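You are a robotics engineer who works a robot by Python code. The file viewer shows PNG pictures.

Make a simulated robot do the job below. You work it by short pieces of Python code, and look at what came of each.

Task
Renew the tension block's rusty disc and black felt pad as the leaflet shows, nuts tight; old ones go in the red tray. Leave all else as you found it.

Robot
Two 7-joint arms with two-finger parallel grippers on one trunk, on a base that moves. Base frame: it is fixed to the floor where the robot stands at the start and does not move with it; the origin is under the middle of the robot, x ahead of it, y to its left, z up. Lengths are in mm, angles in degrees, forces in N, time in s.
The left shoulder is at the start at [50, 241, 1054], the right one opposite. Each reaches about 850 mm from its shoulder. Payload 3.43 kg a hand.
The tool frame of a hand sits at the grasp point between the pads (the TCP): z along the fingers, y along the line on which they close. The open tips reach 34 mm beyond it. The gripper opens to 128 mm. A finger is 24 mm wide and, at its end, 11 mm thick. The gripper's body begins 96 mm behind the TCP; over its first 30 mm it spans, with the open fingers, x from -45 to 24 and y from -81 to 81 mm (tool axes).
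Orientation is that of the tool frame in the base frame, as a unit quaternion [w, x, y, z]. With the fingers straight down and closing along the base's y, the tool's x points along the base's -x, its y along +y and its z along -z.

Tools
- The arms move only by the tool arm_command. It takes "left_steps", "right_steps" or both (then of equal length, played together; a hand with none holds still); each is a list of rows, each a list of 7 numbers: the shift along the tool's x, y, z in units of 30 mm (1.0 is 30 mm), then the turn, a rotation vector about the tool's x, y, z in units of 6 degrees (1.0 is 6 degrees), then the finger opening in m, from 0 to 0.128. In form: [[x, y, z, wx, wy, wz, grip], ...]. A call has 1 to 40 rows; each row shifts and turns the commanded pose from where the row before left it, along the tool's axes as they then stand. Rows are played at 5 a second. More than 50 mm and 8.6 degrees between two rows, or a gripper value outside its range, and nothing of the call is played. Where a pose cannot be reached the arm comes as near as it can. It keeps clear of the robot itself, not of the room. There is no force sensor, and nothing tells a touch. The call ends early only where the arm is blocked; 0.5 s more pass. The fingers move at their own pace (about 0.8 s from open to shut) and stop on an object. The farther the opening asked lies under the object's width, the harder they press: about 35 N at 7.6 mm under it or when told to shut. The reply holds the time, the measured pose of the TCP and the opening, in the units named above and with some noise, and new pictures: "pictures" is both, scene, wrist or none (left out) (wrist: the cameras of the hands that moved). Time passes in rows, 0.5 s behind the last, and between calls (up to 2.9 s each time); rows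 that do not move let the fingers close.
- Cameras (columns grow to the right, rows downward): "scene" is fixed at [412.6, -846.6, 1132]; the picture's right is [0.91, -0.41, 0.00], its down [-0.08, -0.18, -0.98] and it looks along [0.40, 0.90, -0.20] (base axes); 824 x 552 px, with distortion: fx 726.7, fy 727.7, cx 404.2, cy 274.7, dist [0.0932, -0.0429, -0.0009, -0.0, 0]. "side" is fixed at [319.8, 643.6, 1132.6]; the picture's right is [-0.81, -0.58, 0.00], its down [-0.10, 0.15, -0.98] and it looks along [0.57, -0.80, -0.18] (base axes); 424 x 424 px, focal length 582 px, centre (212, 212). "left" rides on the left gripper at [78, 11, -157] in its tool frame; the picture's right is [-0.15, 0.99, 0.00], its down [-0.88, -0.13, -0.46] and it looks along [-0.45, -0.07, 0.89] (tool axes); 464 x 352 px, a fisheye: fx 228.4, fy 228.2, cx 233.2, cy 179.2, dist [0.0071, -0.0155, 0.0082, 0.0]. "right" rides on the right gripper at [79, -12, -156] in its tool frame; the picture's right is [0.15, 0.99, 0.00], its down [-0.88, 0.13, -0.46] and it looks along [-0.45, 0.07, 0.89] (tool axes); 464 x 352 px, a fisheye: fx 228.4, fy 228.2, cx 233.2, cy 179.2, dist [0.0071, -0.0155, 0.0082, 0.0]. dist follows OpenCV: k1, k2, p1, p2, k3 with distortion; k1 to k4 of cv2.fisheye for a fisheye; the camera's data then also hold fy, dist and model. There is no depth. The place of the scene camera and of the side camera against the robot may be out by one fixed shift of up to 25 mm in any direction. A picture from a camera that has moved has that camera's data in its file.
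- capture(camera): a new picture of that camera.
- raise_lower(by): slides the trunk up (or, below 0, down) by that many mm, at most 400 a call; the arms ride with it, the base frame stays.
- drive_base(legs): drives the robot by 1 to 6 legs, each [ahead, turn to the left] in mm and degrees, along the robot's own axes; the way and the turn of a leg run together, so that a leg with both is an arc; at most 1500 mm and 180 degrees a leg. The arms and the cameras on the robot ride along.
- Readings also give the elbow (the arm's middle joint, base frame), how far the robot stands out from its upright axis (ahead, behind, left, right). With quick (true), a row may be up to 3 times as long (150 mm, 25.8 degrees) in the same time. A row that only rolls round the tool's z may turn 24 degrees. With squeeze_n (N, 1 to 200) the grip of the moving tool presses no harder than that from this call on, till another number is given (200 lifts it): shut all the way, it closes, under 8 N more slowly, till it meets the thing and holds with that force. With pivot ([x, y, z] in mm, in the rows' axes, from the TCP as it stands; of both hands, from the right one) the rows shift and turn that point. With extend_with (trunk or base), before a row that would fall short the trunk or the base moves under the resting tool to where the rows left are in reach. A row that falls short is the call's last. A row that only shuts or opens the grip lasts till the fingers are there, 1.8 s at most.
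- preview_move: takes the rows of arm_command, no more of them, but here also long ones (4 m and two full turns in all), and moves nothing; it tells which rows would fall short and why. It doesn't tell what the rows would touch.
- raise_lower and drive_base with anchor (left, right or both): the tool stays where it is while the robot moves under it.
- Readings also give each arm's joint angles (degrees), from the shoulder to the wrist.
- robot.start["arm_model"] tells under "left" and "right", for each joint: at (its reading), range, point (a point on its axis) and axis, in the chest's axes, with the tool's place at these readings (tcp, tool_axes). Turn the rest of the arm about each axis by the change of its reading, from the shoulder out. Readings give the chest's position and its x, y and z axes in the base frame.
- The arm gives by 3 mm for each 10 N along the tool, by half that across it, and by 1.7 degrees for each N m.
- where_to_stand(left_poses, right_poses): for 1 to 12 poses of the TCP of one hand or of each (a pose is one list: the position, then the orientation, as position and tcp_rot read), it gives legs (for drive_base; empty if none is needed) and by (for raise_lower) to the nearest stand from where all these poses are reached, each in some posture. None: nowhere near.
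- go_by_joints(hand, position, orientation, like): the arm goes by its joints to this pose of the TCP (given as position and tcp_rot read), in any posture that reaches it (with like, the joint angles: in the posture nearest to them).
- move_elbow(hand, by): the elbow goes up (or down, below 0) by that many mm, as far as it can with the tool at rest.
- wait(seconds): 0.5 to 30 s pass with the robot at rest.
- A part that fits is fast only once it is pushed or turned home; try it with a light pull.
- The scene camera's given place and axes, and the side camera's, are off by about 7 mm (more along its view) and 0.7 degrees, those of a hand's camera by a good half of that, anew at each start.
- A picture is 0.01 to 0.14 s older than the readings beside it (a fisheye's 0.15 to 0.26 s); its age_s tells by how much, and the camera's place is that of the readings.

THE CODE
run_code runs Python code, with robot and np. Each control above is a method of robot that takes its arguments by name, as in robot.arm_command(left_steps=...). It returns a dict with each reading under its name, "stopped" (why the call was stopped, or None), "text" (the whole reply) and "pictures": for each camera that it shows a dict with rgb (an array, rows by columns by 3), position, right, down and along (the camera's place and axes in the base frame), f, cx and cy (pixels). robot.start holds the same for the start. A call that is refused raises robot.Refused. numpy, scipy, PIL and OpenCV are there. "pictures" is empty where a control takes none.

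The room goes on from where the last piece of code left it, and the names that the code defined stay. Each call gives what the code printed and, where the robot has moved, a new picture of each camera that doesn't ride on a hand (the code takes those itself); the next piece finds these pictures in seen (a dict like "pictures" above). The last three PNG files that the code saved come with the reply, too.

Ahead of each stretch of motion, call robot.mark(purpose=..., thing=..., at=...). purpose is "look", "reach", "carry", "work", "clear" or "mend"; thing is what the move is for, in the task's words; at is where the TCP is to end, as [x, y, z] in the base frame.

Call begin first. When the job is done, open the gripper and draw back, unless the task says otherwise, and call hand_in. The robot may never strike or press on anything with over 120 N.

Request:
begin()

```text
The code runs in /workdir/runs/start0.
clock: 0.0
left_position: [406.1, 168.5, 1022.8]
left_tcp_rot: [0.0, 0.0, 1.0, 0.0]
left_finger_gap: 128.1
left_joint angles: [104.7, 37.4, -70.1, 101.2, -71.3, 115.2, -109.9]
left_elbow: [295.4, 415.3, 1125.6]
right_position: [390.8, -205.4, 1111.4]
right_tcp_rot: [0.0, 0.0, 1.0, 0.0]
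right_finger_gap: 127.6
right_joint angles: [128.7, 40.8, -87.1, 92.6, -57.0, 115.2, -119.7]
right_elbow: [241.5, -428.3, 1206.3]
trunk travel left (down, up): [-225.0, 176.0]
robot x, y, heading: [1.6, -2.0, -0.2]
stands out: [452.0, 280.0, 483.0, 492.0]
chest position: [-0.7, -0.2, 1052.7]
chest axes: [[1.0, 0.0, 0.0], [0.0, 1.0, 0.0], [0.0, 0.0, 1.0]]
at 0 s; pictures: scene, side
```

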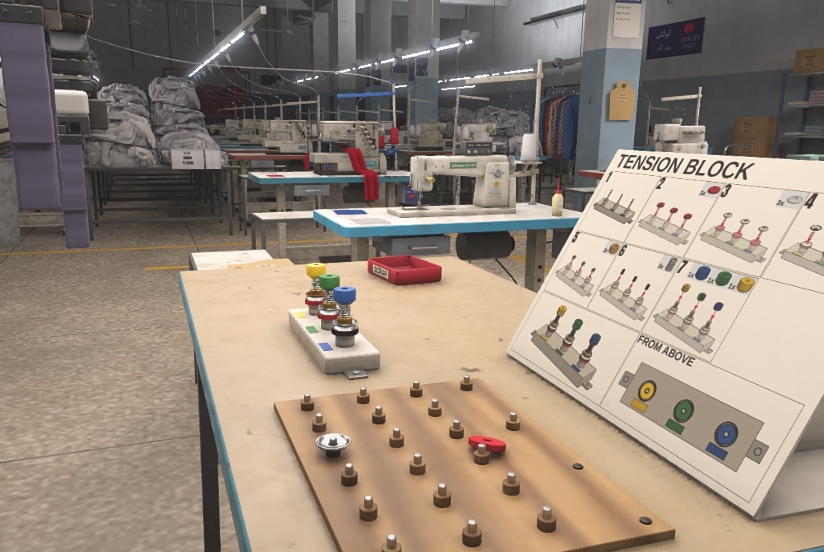

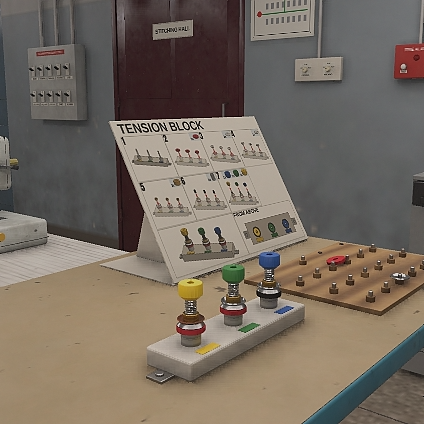

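```python
import numpy as np, cv2
from PIL import Image
print(robot.start.keys())
print(robot.start['text'] if 'text' in robot.start else '')
P={}
for c in ['scene','side','left','right']:
    r=robot.capture(camera=c)
    p=r['pictures'][c]; P[c]=p
    print(c,{k:v for k,v in p.items() if k!='rgb'})
    Image.fromarray(p['rgb']).save(f'{c}0.png')
print(robot.start['arm_model'])
def crop(img,x0,y0,x1,y1,s,name):
    im=Image.fromarray(img[y0:y1,x0:x1]).resize(((x1-x0)*s,(y1-y0)*s),Image.LANCZOS); im.save(name); return im
crop(P['scene']['rgb'],490,130,824,530,3,'a.png')
Image.fromarray(np.hstack([P['left']['rgb'],P['right']['rgb']])).resize((464*4,352*2),Image.LANCZOS).save('b.png')
crop(P['scene']['rgb'],270,240,450,400,6,'c.png')
```

```text
dict_keys(['stopped', 'text', 'clock', 'left_position', 'left_tcp_rot', 'left_finger_gap', 'left_joint angles', 'left_elbow', 'right_position', 'right_tcp_rot', 'right_finger_gap', 'right_joint angles', 'right_elbow', 'trunk travel left (down, up)', 'robot x, y, heading', 'stands out', 'chest position', 'chest axes', 'pictures', 'arm_model'])
clock: 0.0
left_position: [406.1, 168.5, 1022.8]
left_tcp_rot: [0.0, 0.0, 1.0, 0.0]
left_finger_gap: 128.1
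left_joint angles: [104.7, 37.4, -70.1, 101.2, -71.3, 115.2, -109.9]
left_elbow: [295.4, 415.3, 1125.6]
right_position: [390.8, -205.4, 1111.4]
right_tcp_rot: [0.0, 0.0, 1.0, 0.0]
right_finger_gap: 127.6
right_joint angles: [128.7, 40.8, -87.1, 92.6, -57.0, 115.2, -119.7]
right_elbow: [241.5, -428.3, 1206.3]
trunk travel left (down, up): [-225.0, 176.0]
robot x, y, heading: [1.6, -2.0, -0.2]
stands out: [452.0, 280.0, 483.0, 492.0]
chest position: [-0.7, -0.2, 1052.7]
chest axes: [[1.0, 0.0, 0.0], [0.0, 1.0, 0.0], [0.0, 0.0, 1.0]]
scene {'position': array([ 412.6, -846.6, 1132. ]), 'right': array([ 0.9133, -0.4072,  0.    ]), 'down': array([-0.081 , -0.1816, -0.98  ]), 'along': array([ 0.3991,  0.8951, -0.1988]), 'f': 726.7, 'cx': 404.2, 'cy': 274.7, 'fy': 727.7, 'dist': array([ 0.0932, -0.0429, -0.0009, -0.    ,  0.    ]), 'model': 'radial', 'age_s': 0.025}
side {'position': array([ 319.8,  643.6, 1132.6]), 'right': array([-0.8139, -0.581 ,  0.    ]), 'down': array([-0.1048,  0.1468, -0.9836]), 'along': array([ 0.5715, -0.8006, -0.1804]), 'f': 582.5, 'cx': 212.0, 'cy': 212.0, 'age_s': 0.033}
left {'position': array([ 328.4,  179.3, 1179.7]), 'right': array([ 1.444e-01,  9.895e-01, -9.000e-04]), 'down': array([ 0.8806, -0.1281,  0.4563]), 'along': array([ 0.4514, -0.0667, -0.8898]), 'f': 228.4, 'cx': 233.2, 'cy': 179.2, 'fy': 228.2, 'dist': array([ 0.0071, -0.0155,  0.0082,  0.    ]), 'model': 'fisheye', 'age_s': 0.171}
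right {'position': array([ 309.9, -216.3, 1266.6]), 'right': array([-1.477e-01,  9.890e-01, -1.000e-04]), 'down': array([0.8807, 0.1316, 0.4549]), 'along': array([ 0.45  ,  0.0672, -0.8905]), 'f': 228.4, 'cx': 233.2, 'cy': 179.2, 'fy': 228.2, 'dist': array([ 0.0071, -0.0155,  0.0082,  0.    ]), 'model': 'fisheye', 'age_s': 0.225}
{'left': {'at': [104.72, 37.44, -70.13, 101.22, -71.32, 115.16, -109.88], 'range': [[-66.0, 170.0], [-23.0, 147.0], [-147.0, 147.0], [2.0, 144.0], [-164.0, 164.0], [-115.0, 115.0], [-172.0, 172.0]], 'point': [[50.0, 176.8, 0.0], [50.0, 241.2, 0.0], [121.4, 297.7, 18.8], [297.4, 414.7, 72.0], [343.9, 342.0, 118.7], [406.8, 168.5, 205.5], [406.8, 168.4, 150.5]], 'axis': [[0.0, -1.0, 0.0], [-0.254, 0.0, 0.9672], [-0.768, -0.6079, -0.2017], [0.4387, -0.2699, -0.8571], [-0.3083, 0.8508, -0.4256], [0.9401, 0.3408, 0.0002], [-0.0004, 0.0004, 1.0]], 'slides': [False, False, False, False, False, False, False], 'tcp': [406.9, 168.4, -30.5], 'tool_axes': [[-1.0, -0.0008, -0.0004], [-0.0008, 1.0, -0.0004], [0.0004, -0.0004, -1.0]]}, 'right': {'at': [128.68, 40.75, -87.06, 92.64, -56.95, 115.16, -119.75], 'range': [[-66.0, 170.0], [-23.0, 147.0], [-147.0, 147.0], [2.0, 144.0], [-164.0, 164.0], [-115.0, 115.0], [-172.0, 172.0]], 'point': [[50.0, -176.7, 0.0], [50.0, -241.1, 0.0], [105.0, -301.9, 44.0], [242.9, -428.4, 155.7], [298.2, -365.3, 206.4], [389.8, -205.0, 293.2], [389.8, -205.0, 238.2]], 'axis': [[0.0, -1.0, 0.0], [0.625, 0.0, -0.7806], [0.5914, -0.6528, 0.4734], [-0.6503, -0.0389, 0.7587], [0.449, 0.7859, 0.4252], [-0.8683, 0.4961, 0.0], [0.0, 0.0, -1.0]], 'slides': [False, False, False, False, False, False, False], 'tcp': [389.8, -205.0, 57.2], 'tool_axes': [[-1.0, -0.0001, 0.0], [-0.0001, 1.0, 0.0], [0.0, 0.0, -1.0]]}}
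at 0 s; pictures: a.png, b.png, c.png
```

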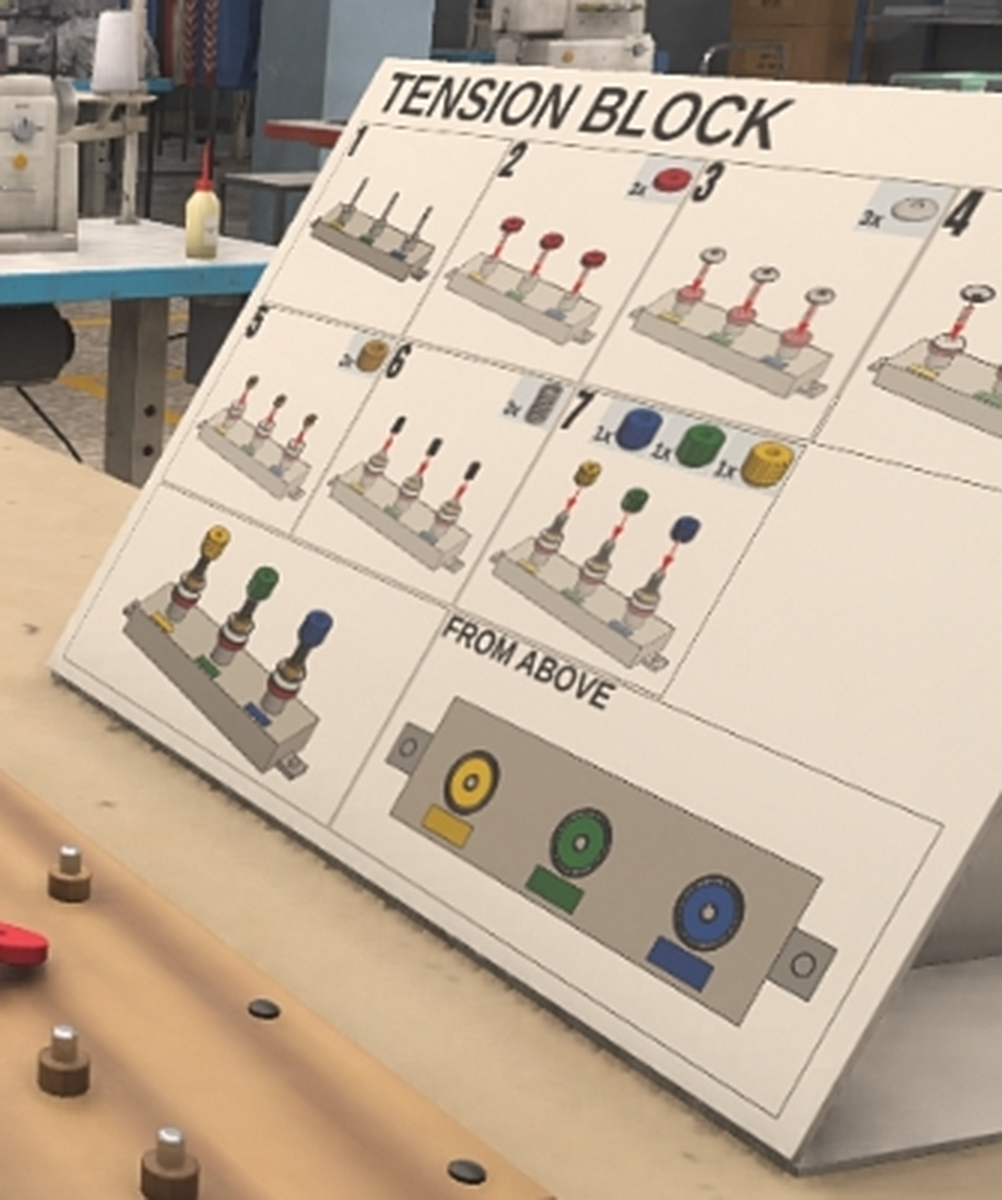

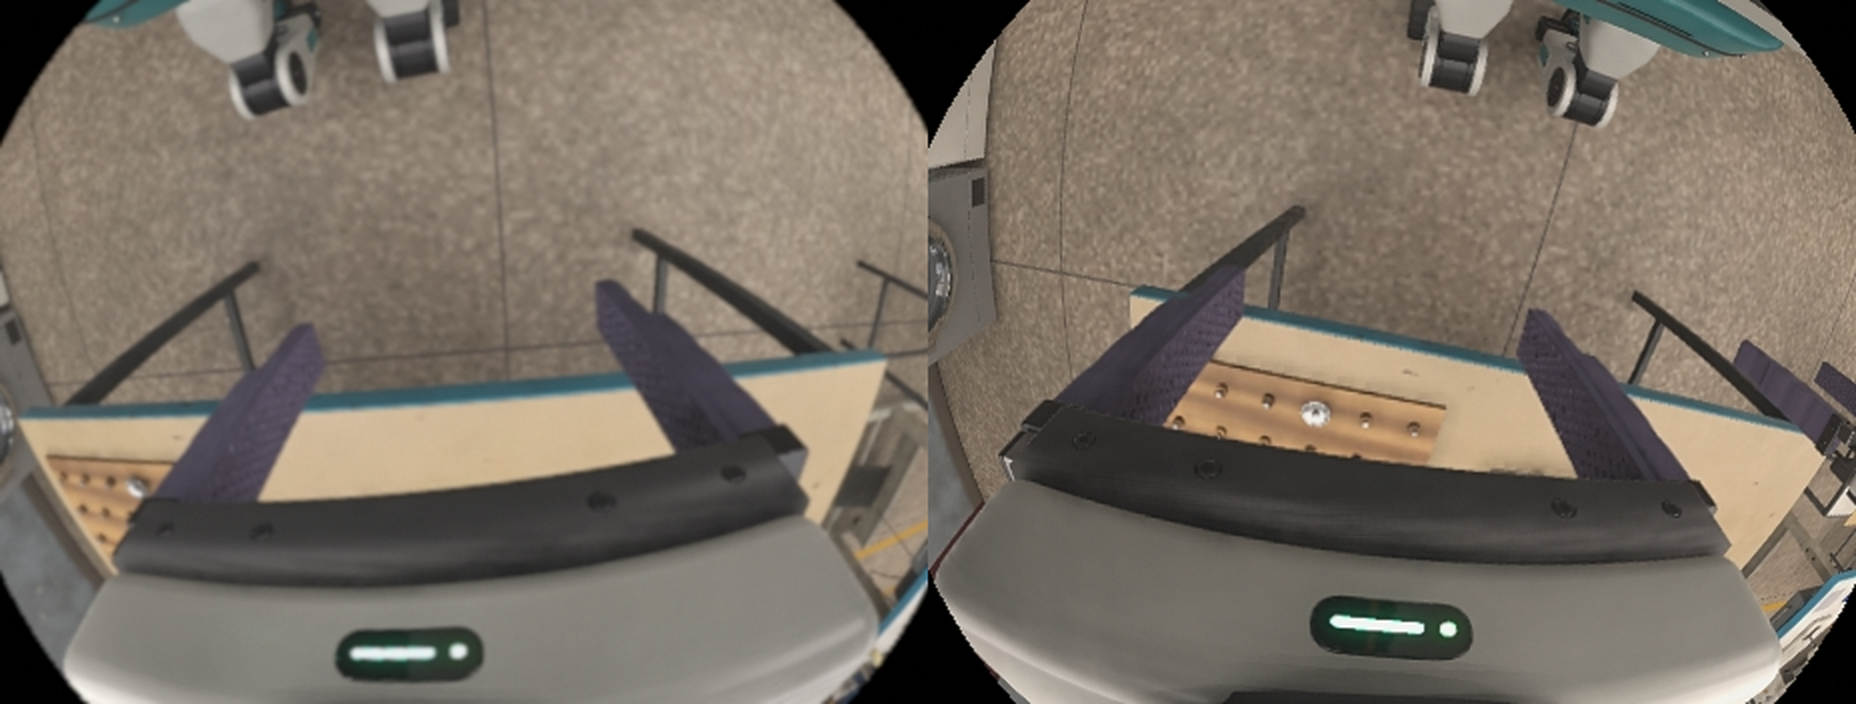

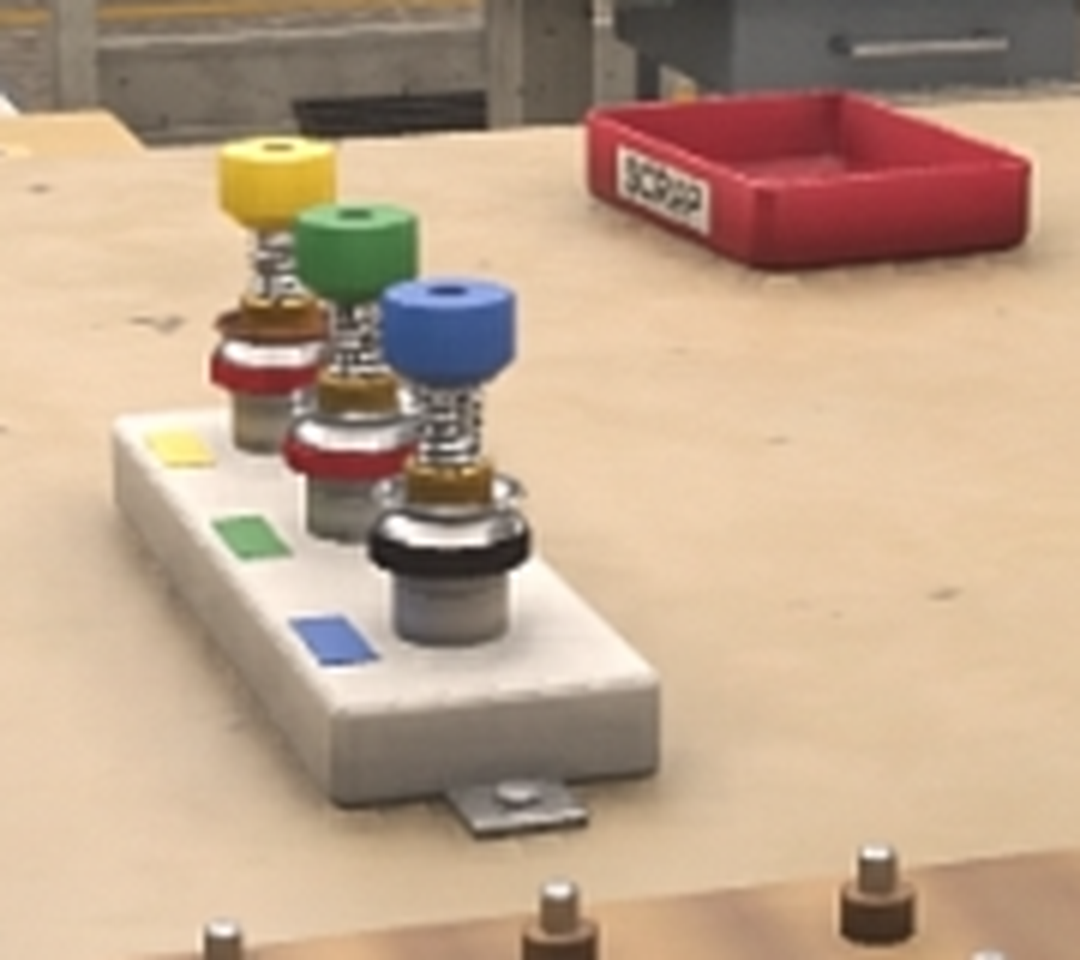

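```python
# average several frames to lower the grain
def avg(cam,n=8):
    ims=[]
    for i in range(n):
        p=robot.capture(camera=cam)['pictures'][cam]; ims.append(p['rgb'].astype(np.float32))
    q=dict(p); q['rgb']=np.clip(np.mean(ims,0)+.5,0,255).astype(np.uint8); return q
S=avg('scene',12); D=avg('side',12)
crop(D['rgb'],135,235,315,395,7,'a.png')
crop(D['rgb'],100,110,320,290,6,'b.png')
crop(S['rgb'],265,360,690,552,4,'c.png')
print(robot.capture(camera='scene')['text'])
```

```text
taken
at 0 s; pictures: a.png, b.png, c.png
```

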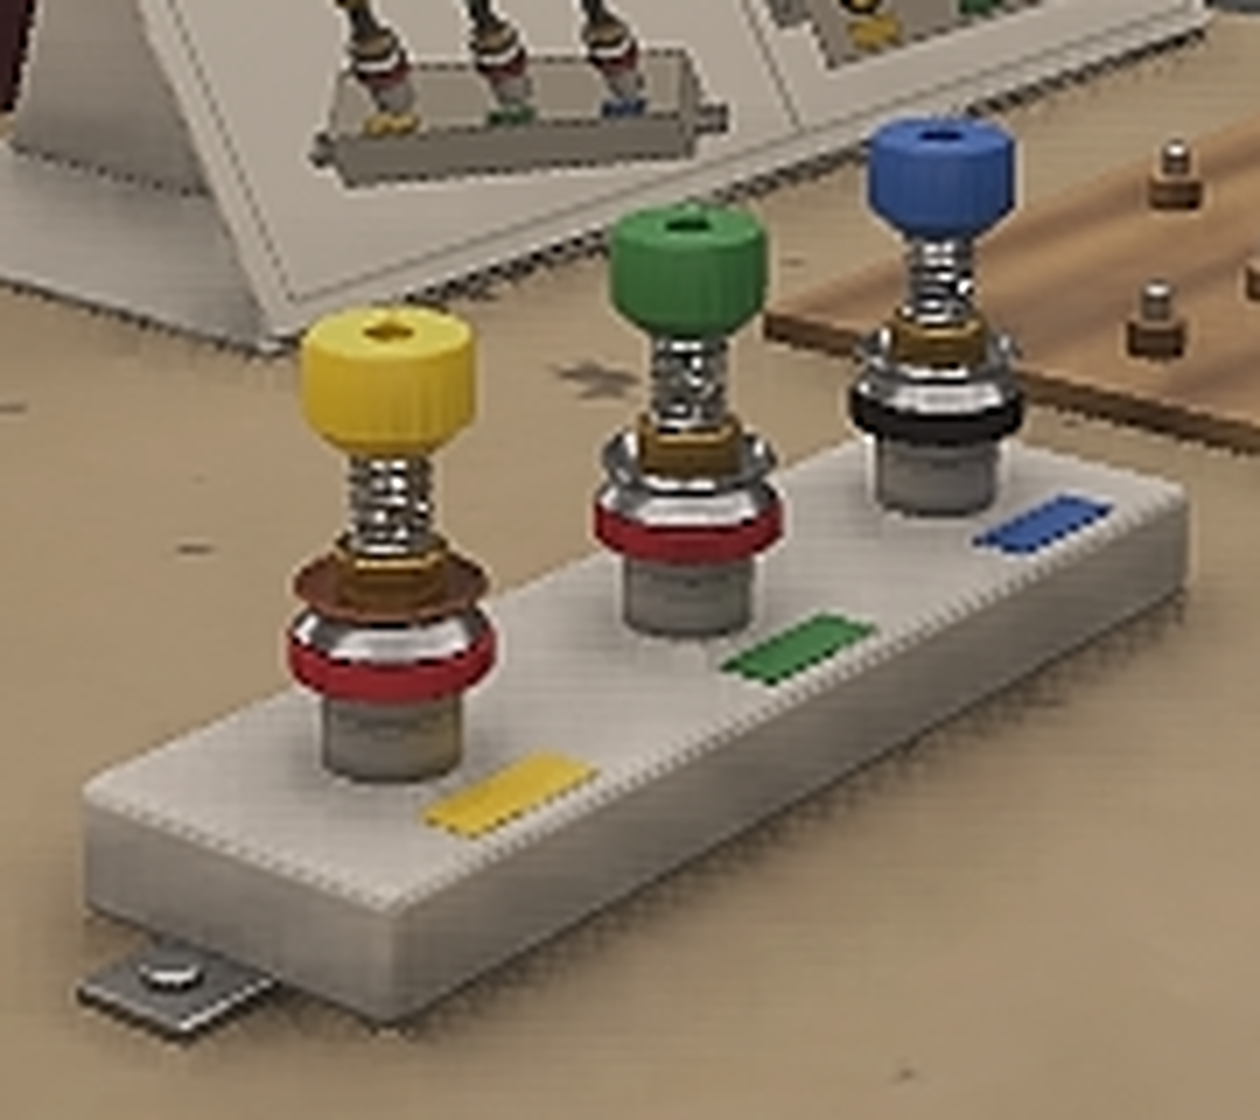

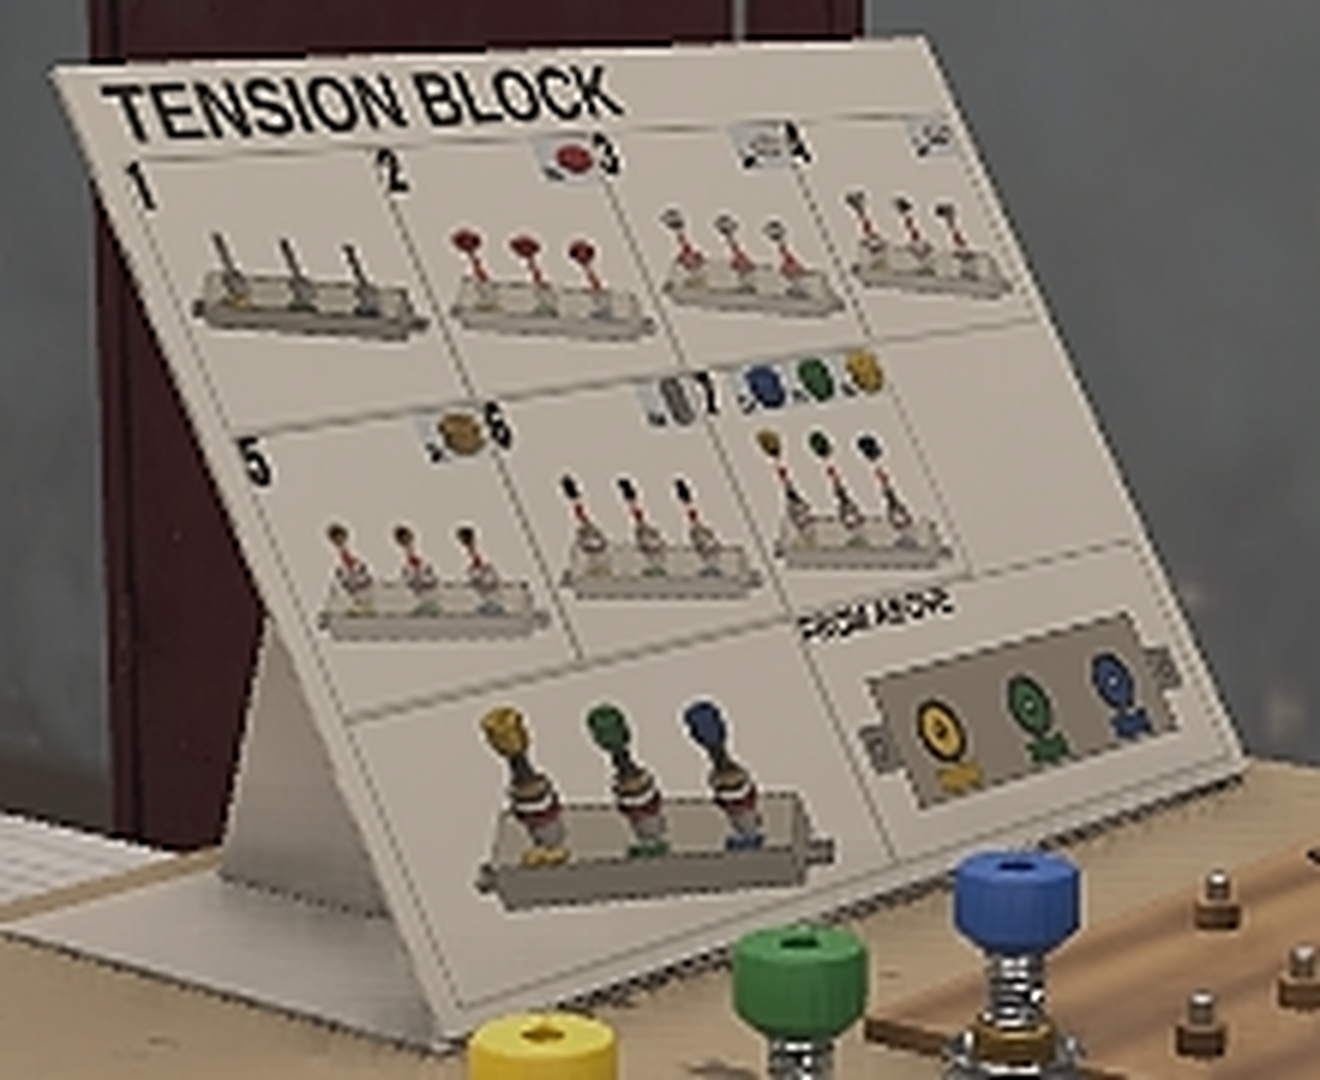

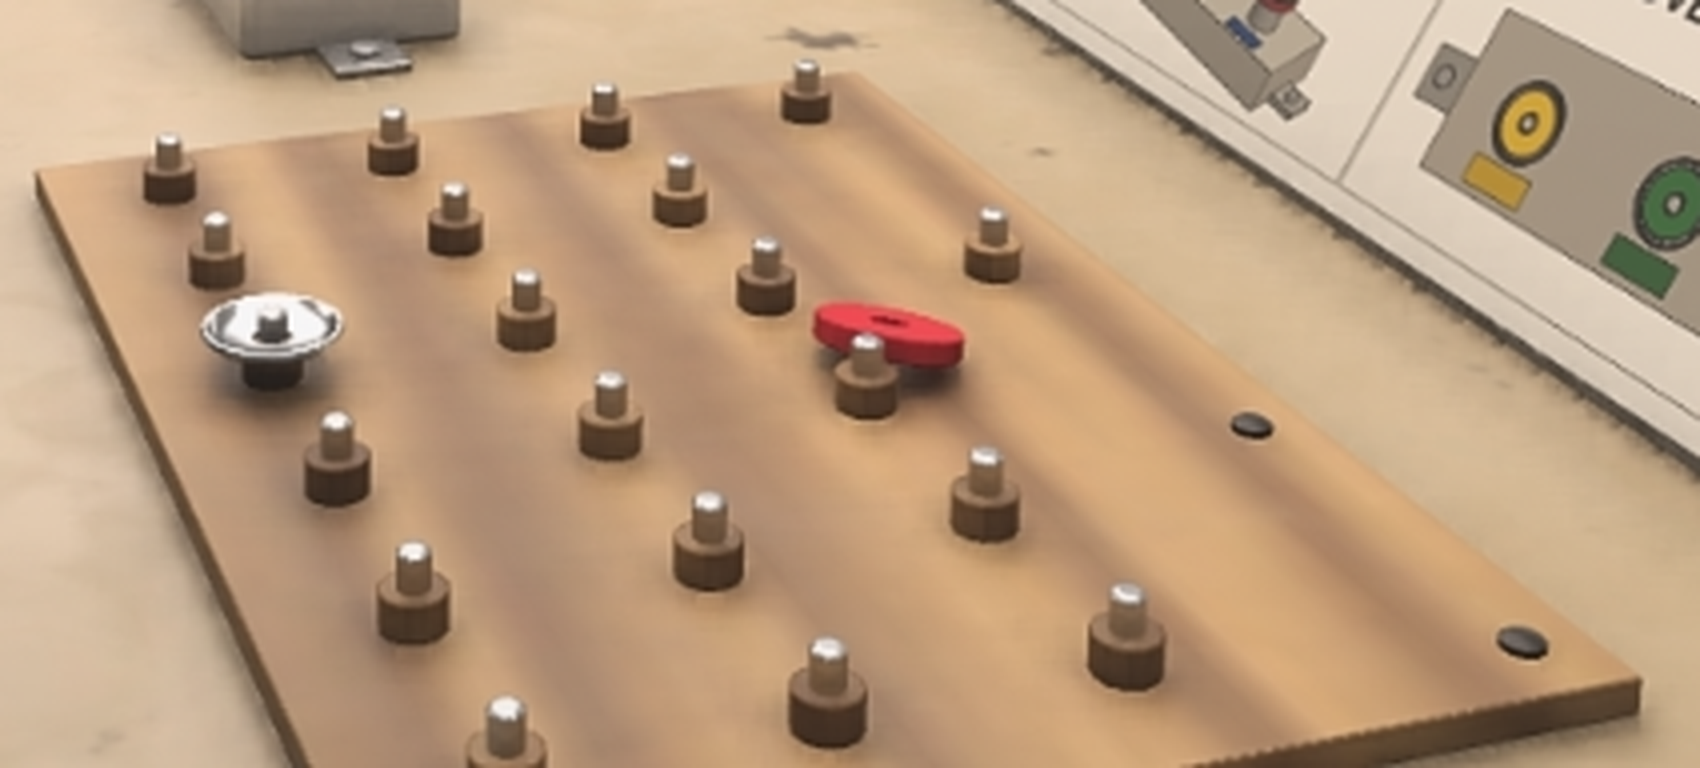

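```python
crop(S['rgb'],440,405,530,480,14,'a.png')
crop(D['rgb'],270,230,424,320,10,'b.png')
crop(S['rgb'],680,170,824,290,10,'c.png')
```

```text
at 0 s; pictures: a.png, b.png, c.png
```

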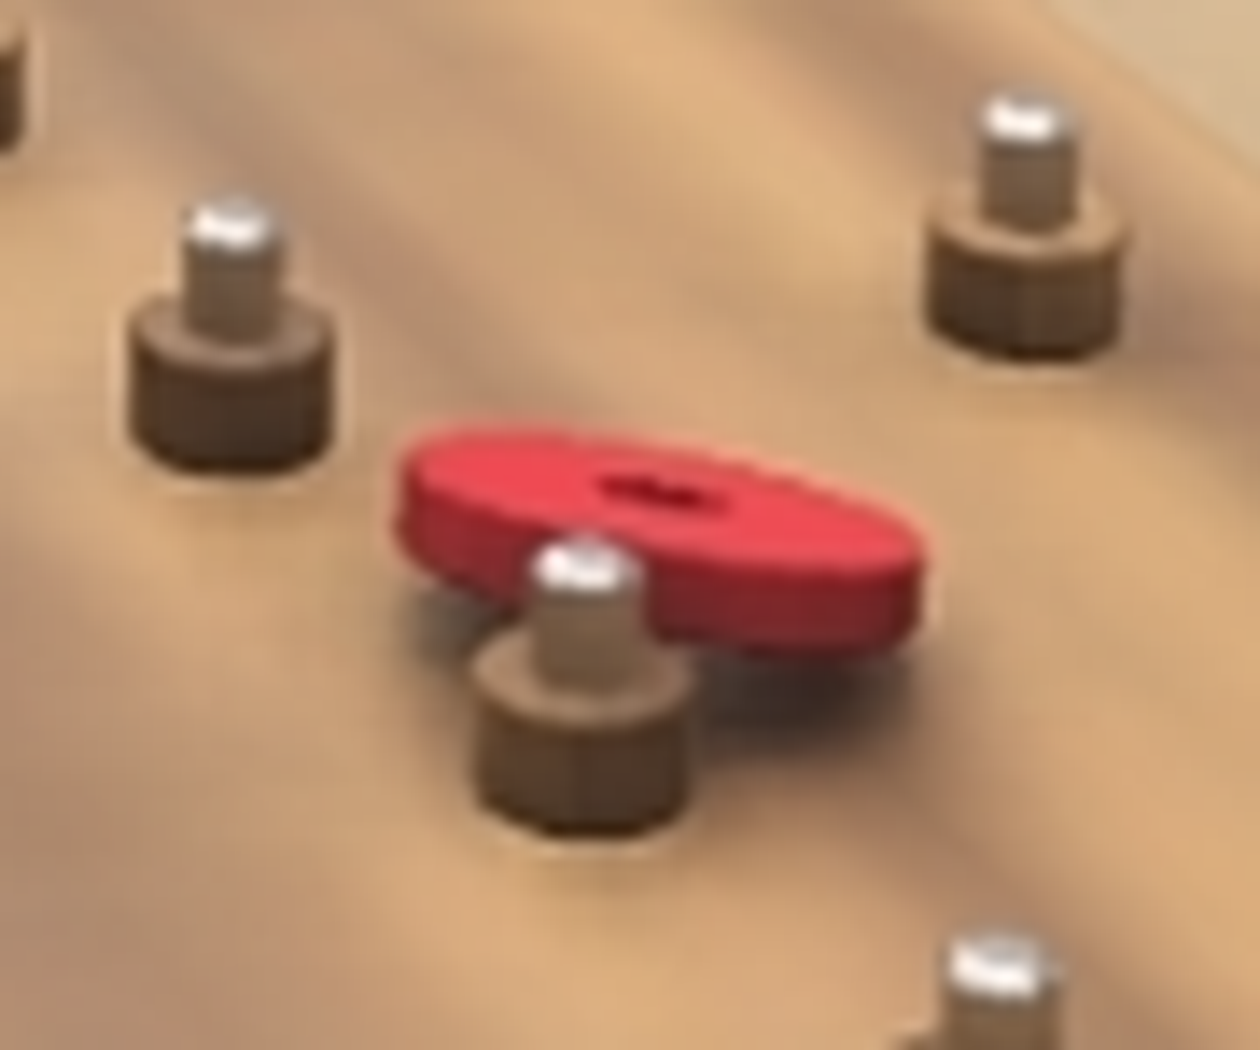

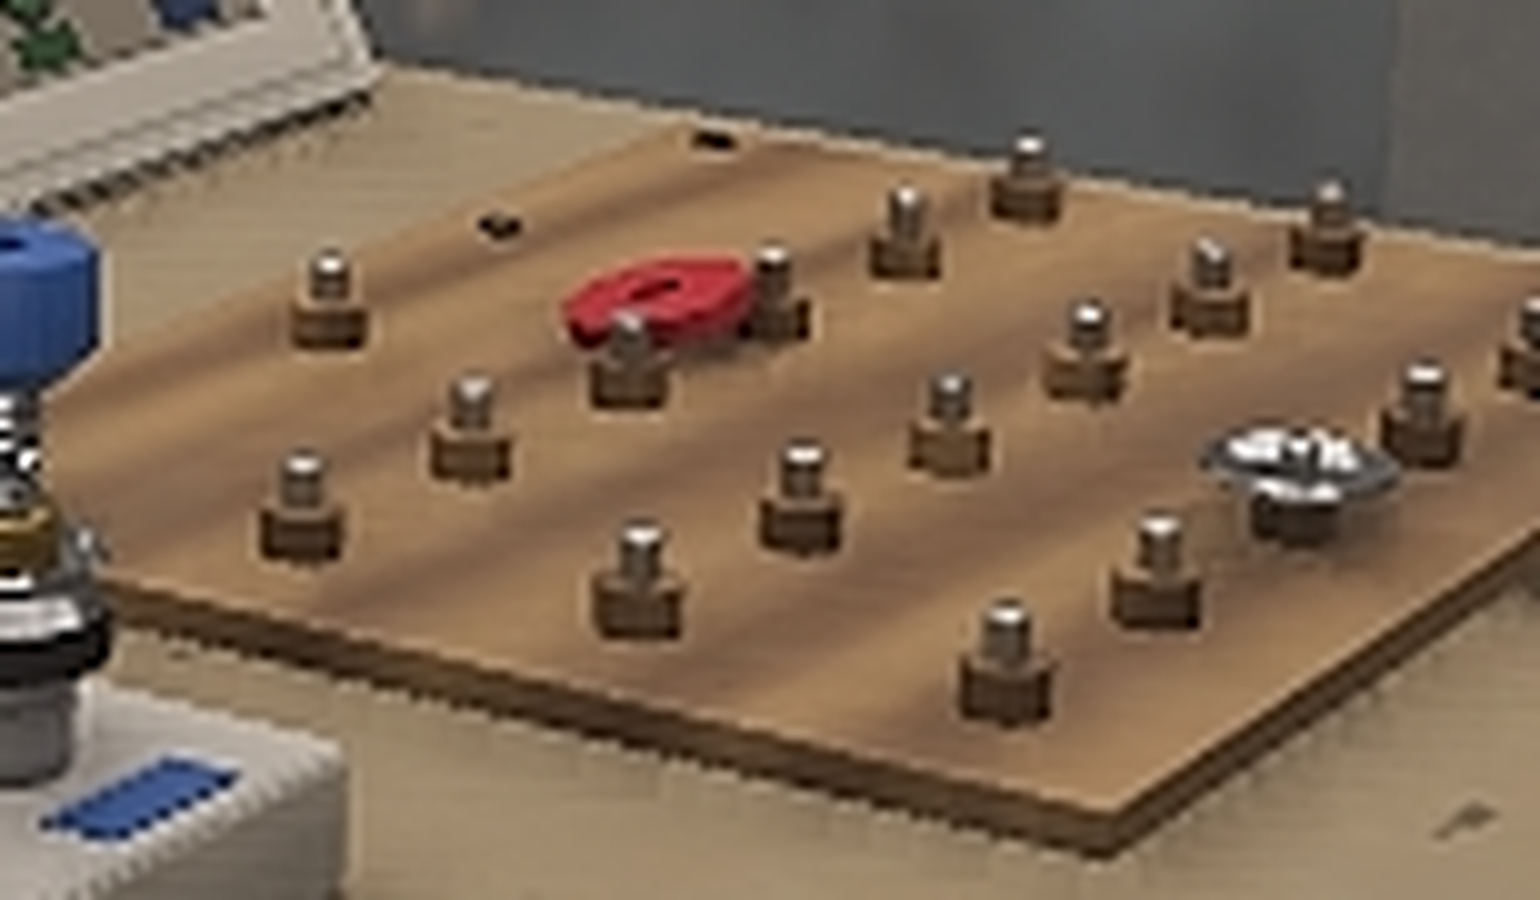

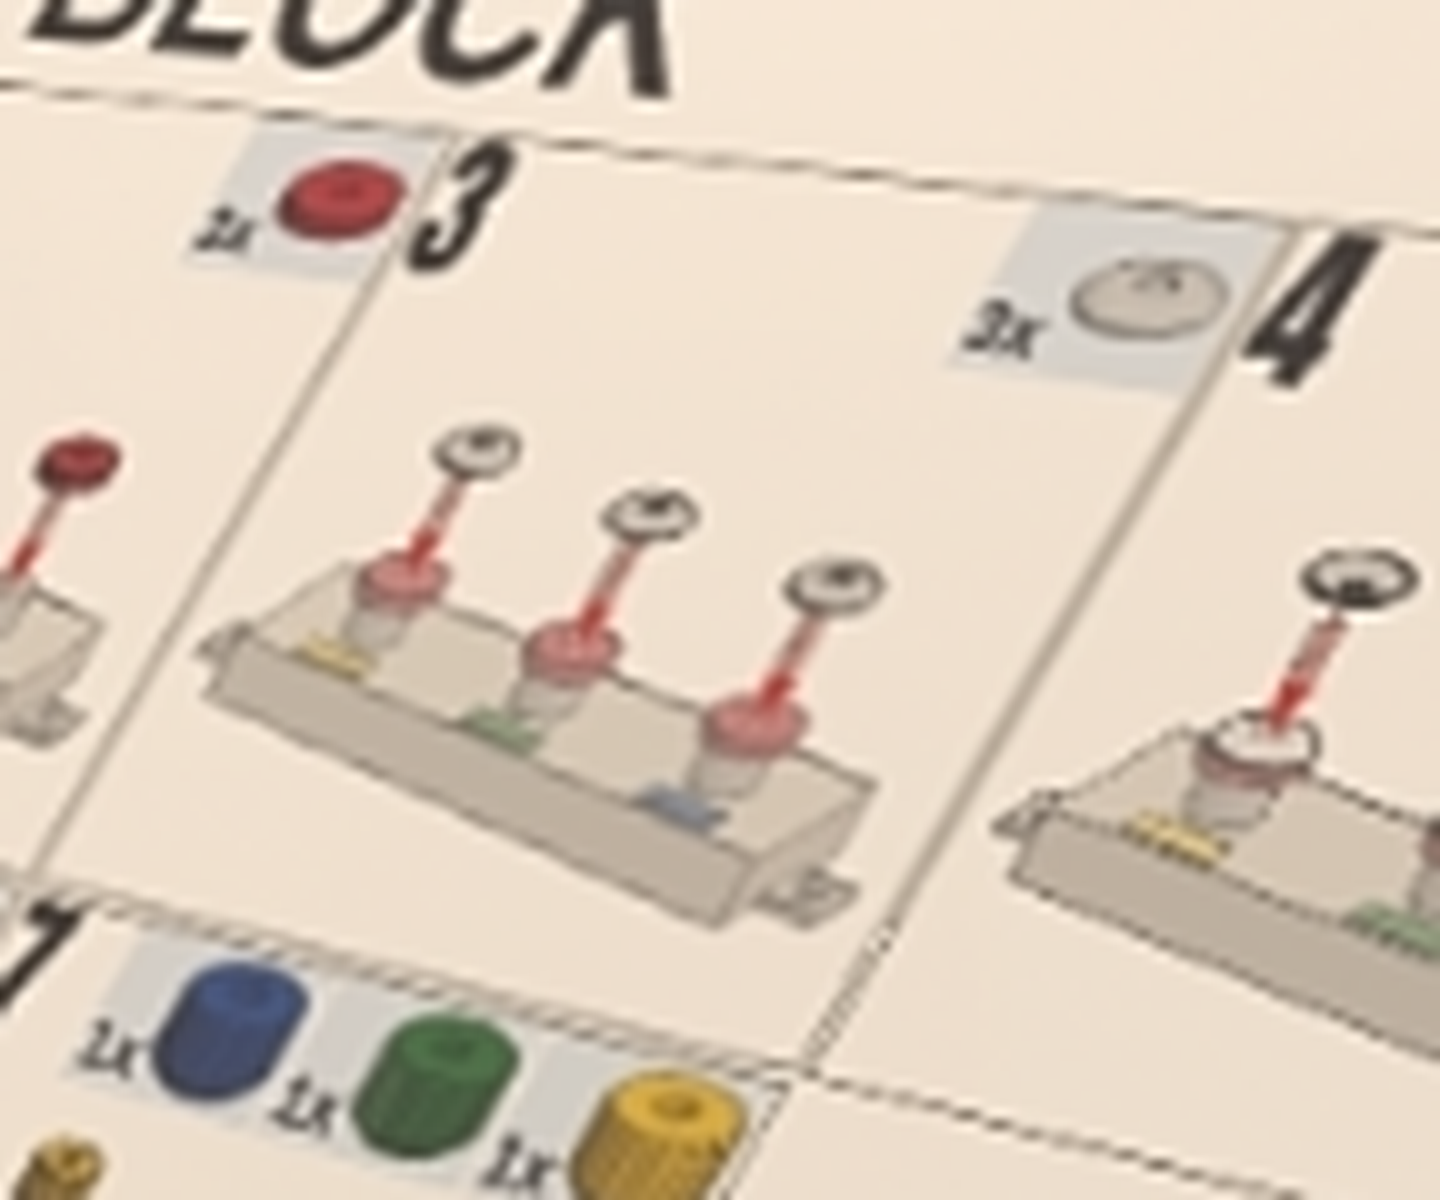

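```python
from scipy.spatial.transform import Rotation as Rot
from scipy.optimize import least_squares
def camR(p): 
    M=np.array([p['right'],p['down'],p['along']],float)
    u,s,vt=np.linalg.svd(M); return u@vt
def proj(p,X):
    X=np.atleast_2d(np.array(X,float)); c=(X-p['position'])@camR(p).T
    fy=p.get('fy',p['f']); m=p.get('model')
    if m=='fisheye':
        r=np.hypot(c[:,0],c[:,1]); th=np.arctan2(r,c[:,2]); k=p['dist']
        td=th*(1+k[0]*th**2+k[1]*th**4+k[2]*th**6+k[3]*th**8); s=td/np.maximum(r,1e-9)
        x=c[:,0]*s;y=c[:,1]*s
    else:
        x=c[:,0]/c[:,2];y=c[:,1]/c[:,2]
        if m=='radial':
            k1,k2,p1,p2,k3=p['dist']; r2=x*x+y*y; g=1+k1*r2+k2*r2**2+k3*r2**3
            x,y=x*g+2*p1*x*y+p2*(r2+2*x*x), y*g+p1*(r2+2*y*y)+2*p2*x*y
    return np.c_[p['f']*x+p['cx'],fy*y+p['cy']]
def ray(p,uv):
    fy=p.get('fy',p['f']); m=p.get('model')
    x=(uv[0]-p['cx'])/p['f']; y=(uv[1]-p['cy'])/fy
    if m=='fisheye':
        td=np.hypot(x,y); th=td;k=p['dist']
        for i in range(20): th=td/(1+k[0]*th**2+k[1]*th**4+k[2]*th**6+k[3]*th**8)
        d=np.array([x/td*np.sin(th),y/td*np.sin(th),np.cos(th)])
    elif m=='radial':
        q=cv2.undistortPoints(np.array([[[x,y]]],float),np.eye(3),np.array(p['dist'],float))[0,0]; d=np.array([q[0],q[1],1])
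    else: d=np.array([x,y,1.])
    d=camR(p).T@d; return d/np.linalg.norm(d)
def tri(obs):
    A=np.zeros((3,3));b=np.zeros(3)
    for p,uv in obs:
        d=ray(p,uv);M=np.eye(3)-np.outer(d,d);A+=M;b+=M@p['position']
    X=np.linalg.solve(A,b)
    return X,[np.round(proj(p,X)[0]-uv,1) for p,uv in obs]
def onz(p,uv,z):
    d=ray(p,uv);return p['position']+d*(z-p['position'][2])/d[2]
def cu(x0,y0,s,u,v): return np.array([x0+(u+.5)/s-.5,y0+(v+.5)/s-.5])
sc=lambda u,v:cu(270,240,6,u,v); sd=lambda u,v:cu(135,235,7,u,v)
sb=lambda u,v:cu(265,360,4,u,v); db=lambda u,v:cu(270,230,10,u,v)
pairs={'ynut':(sc(279,148),sd(388,330)),'gnut':(sc(356,214),sd(688,224)),'bnut':(sc(449,291),sd(941,135)),
'ylab':(sc(180,448),sd(512,795)),'glab':(sc(251,537),sd(798,650)),'blab':(sc(333,640),sd(1043,524)),
'p00':(sb(168,140),db(1008,612)),'p01':(sb(216,219),db(1160,524)),'p10':(sb(392,113),db(641,535)),'p11':(sb(454,190),db(803,455)),'p12':(sb(526,277),db(951,380)),
'p13':(sb(610,380),db(1090,312)),'p14':(sb(708,501),db(1212,250)),'p15':(sb(827,648),db(1329,190)),
'p20':(sb(604,90),db(302,463)),'p21':(sb(679,161),db(474,386)),'p22':(sb(766,245),db(629,322)),'p23':(sb(867,343),db(772,258)),'p24':(sb(985,456),db(906,197)),'p25':(sb(1127,594),db(1029,146)),
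'p32':(sb(993,214),db(329,263)),'p03':(sb(337,421),db(1424,372)),'pad':(sb(888,320),db(655,291)),'s1':(sb(1251,424),db(500,226)),'s2':(sb(1522,640),db(713,140)),'bc':(sb(36,174),db(1112,815))}
for k,(a,b) in pairs.items():
    X,e=tri([(S,a),(D,b)]);print(k,X.round(1),e)
```

```text
ynut [712.6 138.5 937.2] [array([-0.9,  1.8]), array([-1. , -2.3])]
gnut [706.   59.4 937.2] [array([-0.7,  1.4]), array([-0.7, -1.5])]
bnut [700.  -20.  937.1] [array([-0.5,  1. ]), array([-0.5, -0.9])]
ylab [686.3 141.8 865.2] [array([-1.5,  2.1]), array([-1.7, -2.8])]
glab [680.5  63.  864.9] [array([-1.2,  1.6]), array([-1.2, -1.8])]
blab [674.5 -16.6 865.1] [array([-0.8,  1. ]), array([-0.7, -1. ])]
p00 [ 608.5 -162.   863.9] [array([-0.3,  0.3]), array([-0.2, -0.2])]
p01 [ 604.4 -216.5  864.1] [array([-0.,  0.]), array([-0., -0.])]
p10 [ 668.1 -166.2  863.7] [array([-0.1,  0.1]), array([-0.1, -0.1])]
p11 [ 664.  -220.8  863.4] [array([ 0.3, -0.4]), array([0.2, 0.2])]
p12 [ 659.9 -275.3  863.6] [array([ 0.6, -0.9]), array([0.4, 0.5])]
p13 [ 655.6 -330.3  863.6] [array([ 1. , -1.3]), array([0.5, 0.6])]
p14 [ 651.7 -384.1  863.5] [array([ 1.6, -2.1]), array([0.8, 0.9])]
p15 [ 647.5 -438.9  863.7] [array([ 2.4, -3.1]), array([1. , 1.1])]
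p20 [ 727.8 -170.5  863.1] [array([ 0.2, -0.4]), array([0.2, 0.3])]
p21 [ 723.5 -225.2  863.5] [array([ 0.5, -0.8]), array([0.3, 0.5])]
p22 [ 719.6 -279.3  863. ] [array([ 0.7, -1.2]), array([0.4, 0.6])]
p23 [ 715.6 -333.8  862.9] [array([ 1.2, -1.9]), array([0.6, 0.9])]
p24 [ 711.4 -388.4  863.3] [array([ 1.7, -2.7]), array([0.8, 1.1])]
p25 [ 707.3 -442.6  862.8] [array([ 2.2, -3.4]), array([0.9, 1.2])]
p32 [ 779.4 -283.4  863. ] [array([ 0.9, -1.7]), array([0.5, 0.9])]
p03 [ 596.5 -325.7  863.8] [array([ 0.8, -0.9]), array([0.4, 0.4])]
pad [ 730.8 -316.8  858.2] [array([ 1. , -1.7]), array([0.5, 0.8])]
s1 [ 787.3 -373.8  849.1] [array([ 1.5, -2.8]), array([0.7, 1.2])]
s2 [ 780.9 -462.6  849.1] [array([ 2.4, -4.4]), array([1. , 1.5])]
bc [ 581.4 -131.   847.9] [array([-0.6,  0.6]), array([-0.5, -0.5])]
at 0 s; pictures: none, as the robot has not moved
```

```python
def adj(p,v):
    q=dict(p); M=camR(p)@Rot.from_rotvec(np.radians(v[3:6])).as_matrix().T
    q['right'],q['down'],q['along']=M; q['position']=p['position']+v[:3]; return q
keys=list(pairs)
X0=np.array([tri([(S,pairs[k][0]),(D,pairs[k][1])])[0] for k in keys])
pegk=[k for k in keys if k[0]=='p' and k!='pad']
def res(v):
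    s=adj(S,v[:6]);d=adj(D,v[6:12]);X=v[12:].reshape(-1,3)
    r=[((proj(s,X)-np.array([pairs[k][0] for k in keys]))/.3).ravel(),((proj(d,X)-np.array([pairs[k][1] for k in keys]))/.3).ravel()]
    r+= [v[:3]/5,v[3:6]/.45,v[6:9]/5,v[9:12]/.45]
    for grp in (pegk,['ynut','gnut','bnut'],['ylab','glab','blab']):
        z=np.array([X[keys.index(k),2] for k in grp]); r.append((z-z.mean())/.1)
    return np.concatenate(r)
o=least_squares(res,np.r_[np.zeros(12),X0.ravel()])
print(o.x[:12].round(2),o.cost)
S1=adj(S,o.x[:6]);D1=adj(D,o.x[6:12]);XX=dict(zip(keys,o.x[12:].reshape(-1,3)))
for k in keys: print(k,XX[k].round(1),tri([(S1,pairs[k][0]),(D1,pairs[k][1])])[1])
zt=XX['bc'][2]-6
for n,uv in dict(tray_fl=sc(757,268),tray_fr=sc(1028,245),tray_bl=sc(590,192),tab_far=(180,273),tab_near=(250,550),leaf_l=(507,355),leaf_r=(756,521)).items(): print(n,onz(S1,uv,zt).round(0))
print('leaf top',tri([(S1,(618,150)),(D1,(109,121))]))
```

```text
[-1.18 -0.06  1.79 -0.65 -0.39  0.51  1.18  0.06 -1.79  0.32  0.02 -0.26] 7.177487638639264
ynut [706.4 142.5 931.8] [array([ 0., -0.]), array([0. , 0.1])]
gnut [700.3  63.5 931.8] [array([ 0. , -0.1]), array([0. , 0.1])]
bnut [694.8 -15.9 931.8] [array([-0.,  0.]), array([-0., -0.])]
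ylab [681.  144.4 859.3] [array([-0.1,  0.2]), array([-0.2, -0.3])]
glab [675.6  65.8 859.3] [array([-0.1,  0.1]), array([-0.1, -0.1])]
blab [669.9 -13.8 859.3] [array([ 0.1, -0.1]), array([0.1, 0.1])]
p00 [ 604.6 -159.3  858. ] [array([ 0.1, -0.1]), array([0.1, 0.1])]
p01 [ 600.8 -213.6  858. ] [array([-0.,  0.]), array([-0., -0.])]
p10 [ 664.2 -163.3  858. ] [array([-0.,  0.]), array([-0., -0.])]
p11 [ 660.2 -218.   858. ] [array([ 0., -0.]), array([0., 0.])]
p12 [ 656.5 -272.4  858. ] [array([-0.,  0.]), array([-0., -0.])]
p13 [ 652.5 -327.4  858. ] [array([-0.1,  0.2]), array([-0.1, -0.1])]
p14 [ 648.7 -381.4  858. ] [array([-0.,  0.]), array([-0., -0.])]
p15 [ 644.8 -436.3  858. ] [array([ 0. , -0.1]), array([0., 0.])]
p20 [ 723.7 -167.7  858. ] [array([ 0.1, -0.2]), array([0.1, 0.1])]
p21 [ 719.8 -222.2  858. ] [array([ 0.1, -0.1]), array([0.1, 0.1])]
p22 [ 716.  -276.7  858. ] [array([-0.1,  0.1]), array([-0. , -0.1])]
p23 [ 712.2 -331.5  858. ] [array([ 0., -0.]), array([0., 0.])]
p24 [ 708.4 -385.8  858. ] [array([ 0. , -0.1]), array([0., 0.])]
p25 [ 704.5 -440.5  858. ] [array([-0.1,  0.2]), array([-0. , -0.1])]
p32 [ 775.7 -280.7  858. ] [array([ 0.1, -0.1]), array([0. , 0.1])]
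p03 [ 593.3 -322.8  858. ] [array([-0.1,  0.1]), array([-0.1, -0. ])]
pad [ 727.5 -314.2  853.2] [array([-0.1,  0.1]), array([-0., -0.])]
s1 [ 784.1 -371.5  844.5] [array([-0.,  0.]), array([-0., -0.])]
s2 [ 778.1 -460.7  844.4] [array([ 0., -0.]), array([0., 0.])]
bc [ 577.5 -128.8  841.7] [array([ 0.1, -0.1]), array([0.1, 0.1])]
tray_fl [929. 375. 836.]
tray_fr [1024.  375.  836.]
tray_bl [922. 503. 836.]
tab_far [573. 618. 836.]
tab_near [ 502. -375.  836.]
leaf_l [902. -65. 836.]
leaf_r [ 867. -480.  836.]
leaf top (array([1046.82884955,  -77.74200153, 1099.23544097]), [array([ 0.1, -0.5]), array([0. , 0.4])])
at 0 s; pictures: none, as the robot has not moved
```

```python
AM=robot.start['arm_model']
def Rdown(yaw,tilt=0,tdir=0):
    # fingers down; yaw about base z from the default; tilt leans the fingers outward toward azimuth tdir
    R=Rot.from_euler('z',yaw,degrees=True).as_matrix()@np.diag([-1.,1,-1])
    ax=np.array([np.sin(np.radians(tdir)),-np.cos(np.radians(tdir)),0])
    return Rot.from_rotvec(ax*np.radians(tilt)).as_matrix()@R
def quat(R):
    q=Rot.from_matrix(R).as_quat(); return [float(q[3]),float(q[0]),float(q[1]),float(q[2])]
def qR(q): return Rot.from_quat([q[1],q[2],q[3],q[0]]).as_matrix()
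def pose(p,R): return [float(x) for x in p]+quat(R)
L=[pose([706,142,950],Rdown(0)),pose([695,-16,900],Rdown(0)),pose([965,430,885],Rdown(20,20,20))]
Rr=[pose([706,142,990],Rdown(90)),pose([695,-16,900],Rdown(90)),pose([727,-314,880],Rdown(90)),pose([600,-160,880],Rdown(90))]
print(robot.where_to_stand(left_poses=L,right_poses=Rr))
def fk(h,q):
    m=AM[h]; R=np.eye(3); t=np.zeros(3); pts=[]
    for i in range(7):
        a=np.array(m['axis'][i]);a/=np.linalg.norm(a);p=np.array(m['point'][i]); pts.append(R@p+t)
        Ri=Rot.from_rotvec(a*np.radians(q[i]-m['at'][i])).as_matrix()
        t=R@(p-Ri@p)+t; R=R@Ri
    return R@np.array(m['tcp'])+t, R@np.array(m['tool_axes']).T, pts
for h in ['left','right']:
    p,R,pts=fk(h,AM[h]['at']);print(np.linalg.norm(pts[3]-pts[1]),np.linalg.norm(pts[5]-pts[3]),np.linalg.norm(p-pts[5]))
    print(fk(h,[0]*7))
# where the robot's feet are
for uv in [(135,50),(207,35)]: print(onz(P['left'],uv,50).round(0))
for uv in [(128,133),(318,117)]: print('table foot',onz(P['left'],uv,0).round(0))
for uv in [(300,183),(12,207),(440,178)]: print('edge',onz(P['left'],uv,836).round(0))
crop(S['rgb'],0,0,200,280,4,'a.png')
```

```text
{'stopped': None, 'text': 'legs: [[0.0, 11.3], [382.4, 0.0], [0.0, -26.3]]\nby: 100.0', 'legs': [[0.0, 11.3], [382.4, 0.0], [0.0, -26.3]], 'by': 100.0, 'pictures': {}}
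310.63324033335516 300.6743254752557 236.00004237287754
(array([  49.88176765,  241.11110308, -845.99444959]), array([[-1.00000039e+00, -3.00936278e-05, -1.10990015e-04],
       [-2.99049442e-05,  1.00000037e+00, -2.59494094e-04],
       [ 1.10677805e-04, -2.59170817e-04, -1.00000012e+00]]), [array([ 50. , 176.8,   0. ]), array([ 50. , 241.2,   0. ]), array([ 50.03867322, 241.1747865 , -92.97122065]), array([  69.98735469,  241.12179602, -309.99031497]), array([  49.9681251 ,  241.11837317, -406.0510272 ]), array([  49.94613978,  241.0527013 , -609.99438994]), array([  49.8742011 ,  241.08569278, -664.99442391])])
310.6995172188074 300.65498499110237 236.0
(array([  50.0523692 , -241.27958952, -846.04826975]), array([[-9.99999992e-01,  1.11778696e-05,  1.60486693e-04],
       [ 1.11620206e-05,  1.00000000e+00, -9.87569184e-05],
       [-1.60487797e-04, -9.87551262e-05, -9.99999982e-01]]), [array([  50. , -176.7,    0. ]), array([  50. , -241.1,    0. ]), array([  49.97639113, -241.18323513,  -93.04639979]), array([  70.01281104, -241.1906667 , -310.05813178]), array([  50.05336835, -241.24758207, -406.03629288]), array([  50.01449434, -241.25628289, -610.04827394]), array([  50.02332111, -241.26171452, -665.04827296])])
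[ 115. -285.   50.]
[130.  83.  50.]
table foot [ 547. -460.    0.]
table foot [617. 601.  -0.]
edge [527. 268. 836.]
edge [ 500. -480.  836.]
edge [570. 639. 836.]
at 0 s; pictures: scene, side, a.png
```

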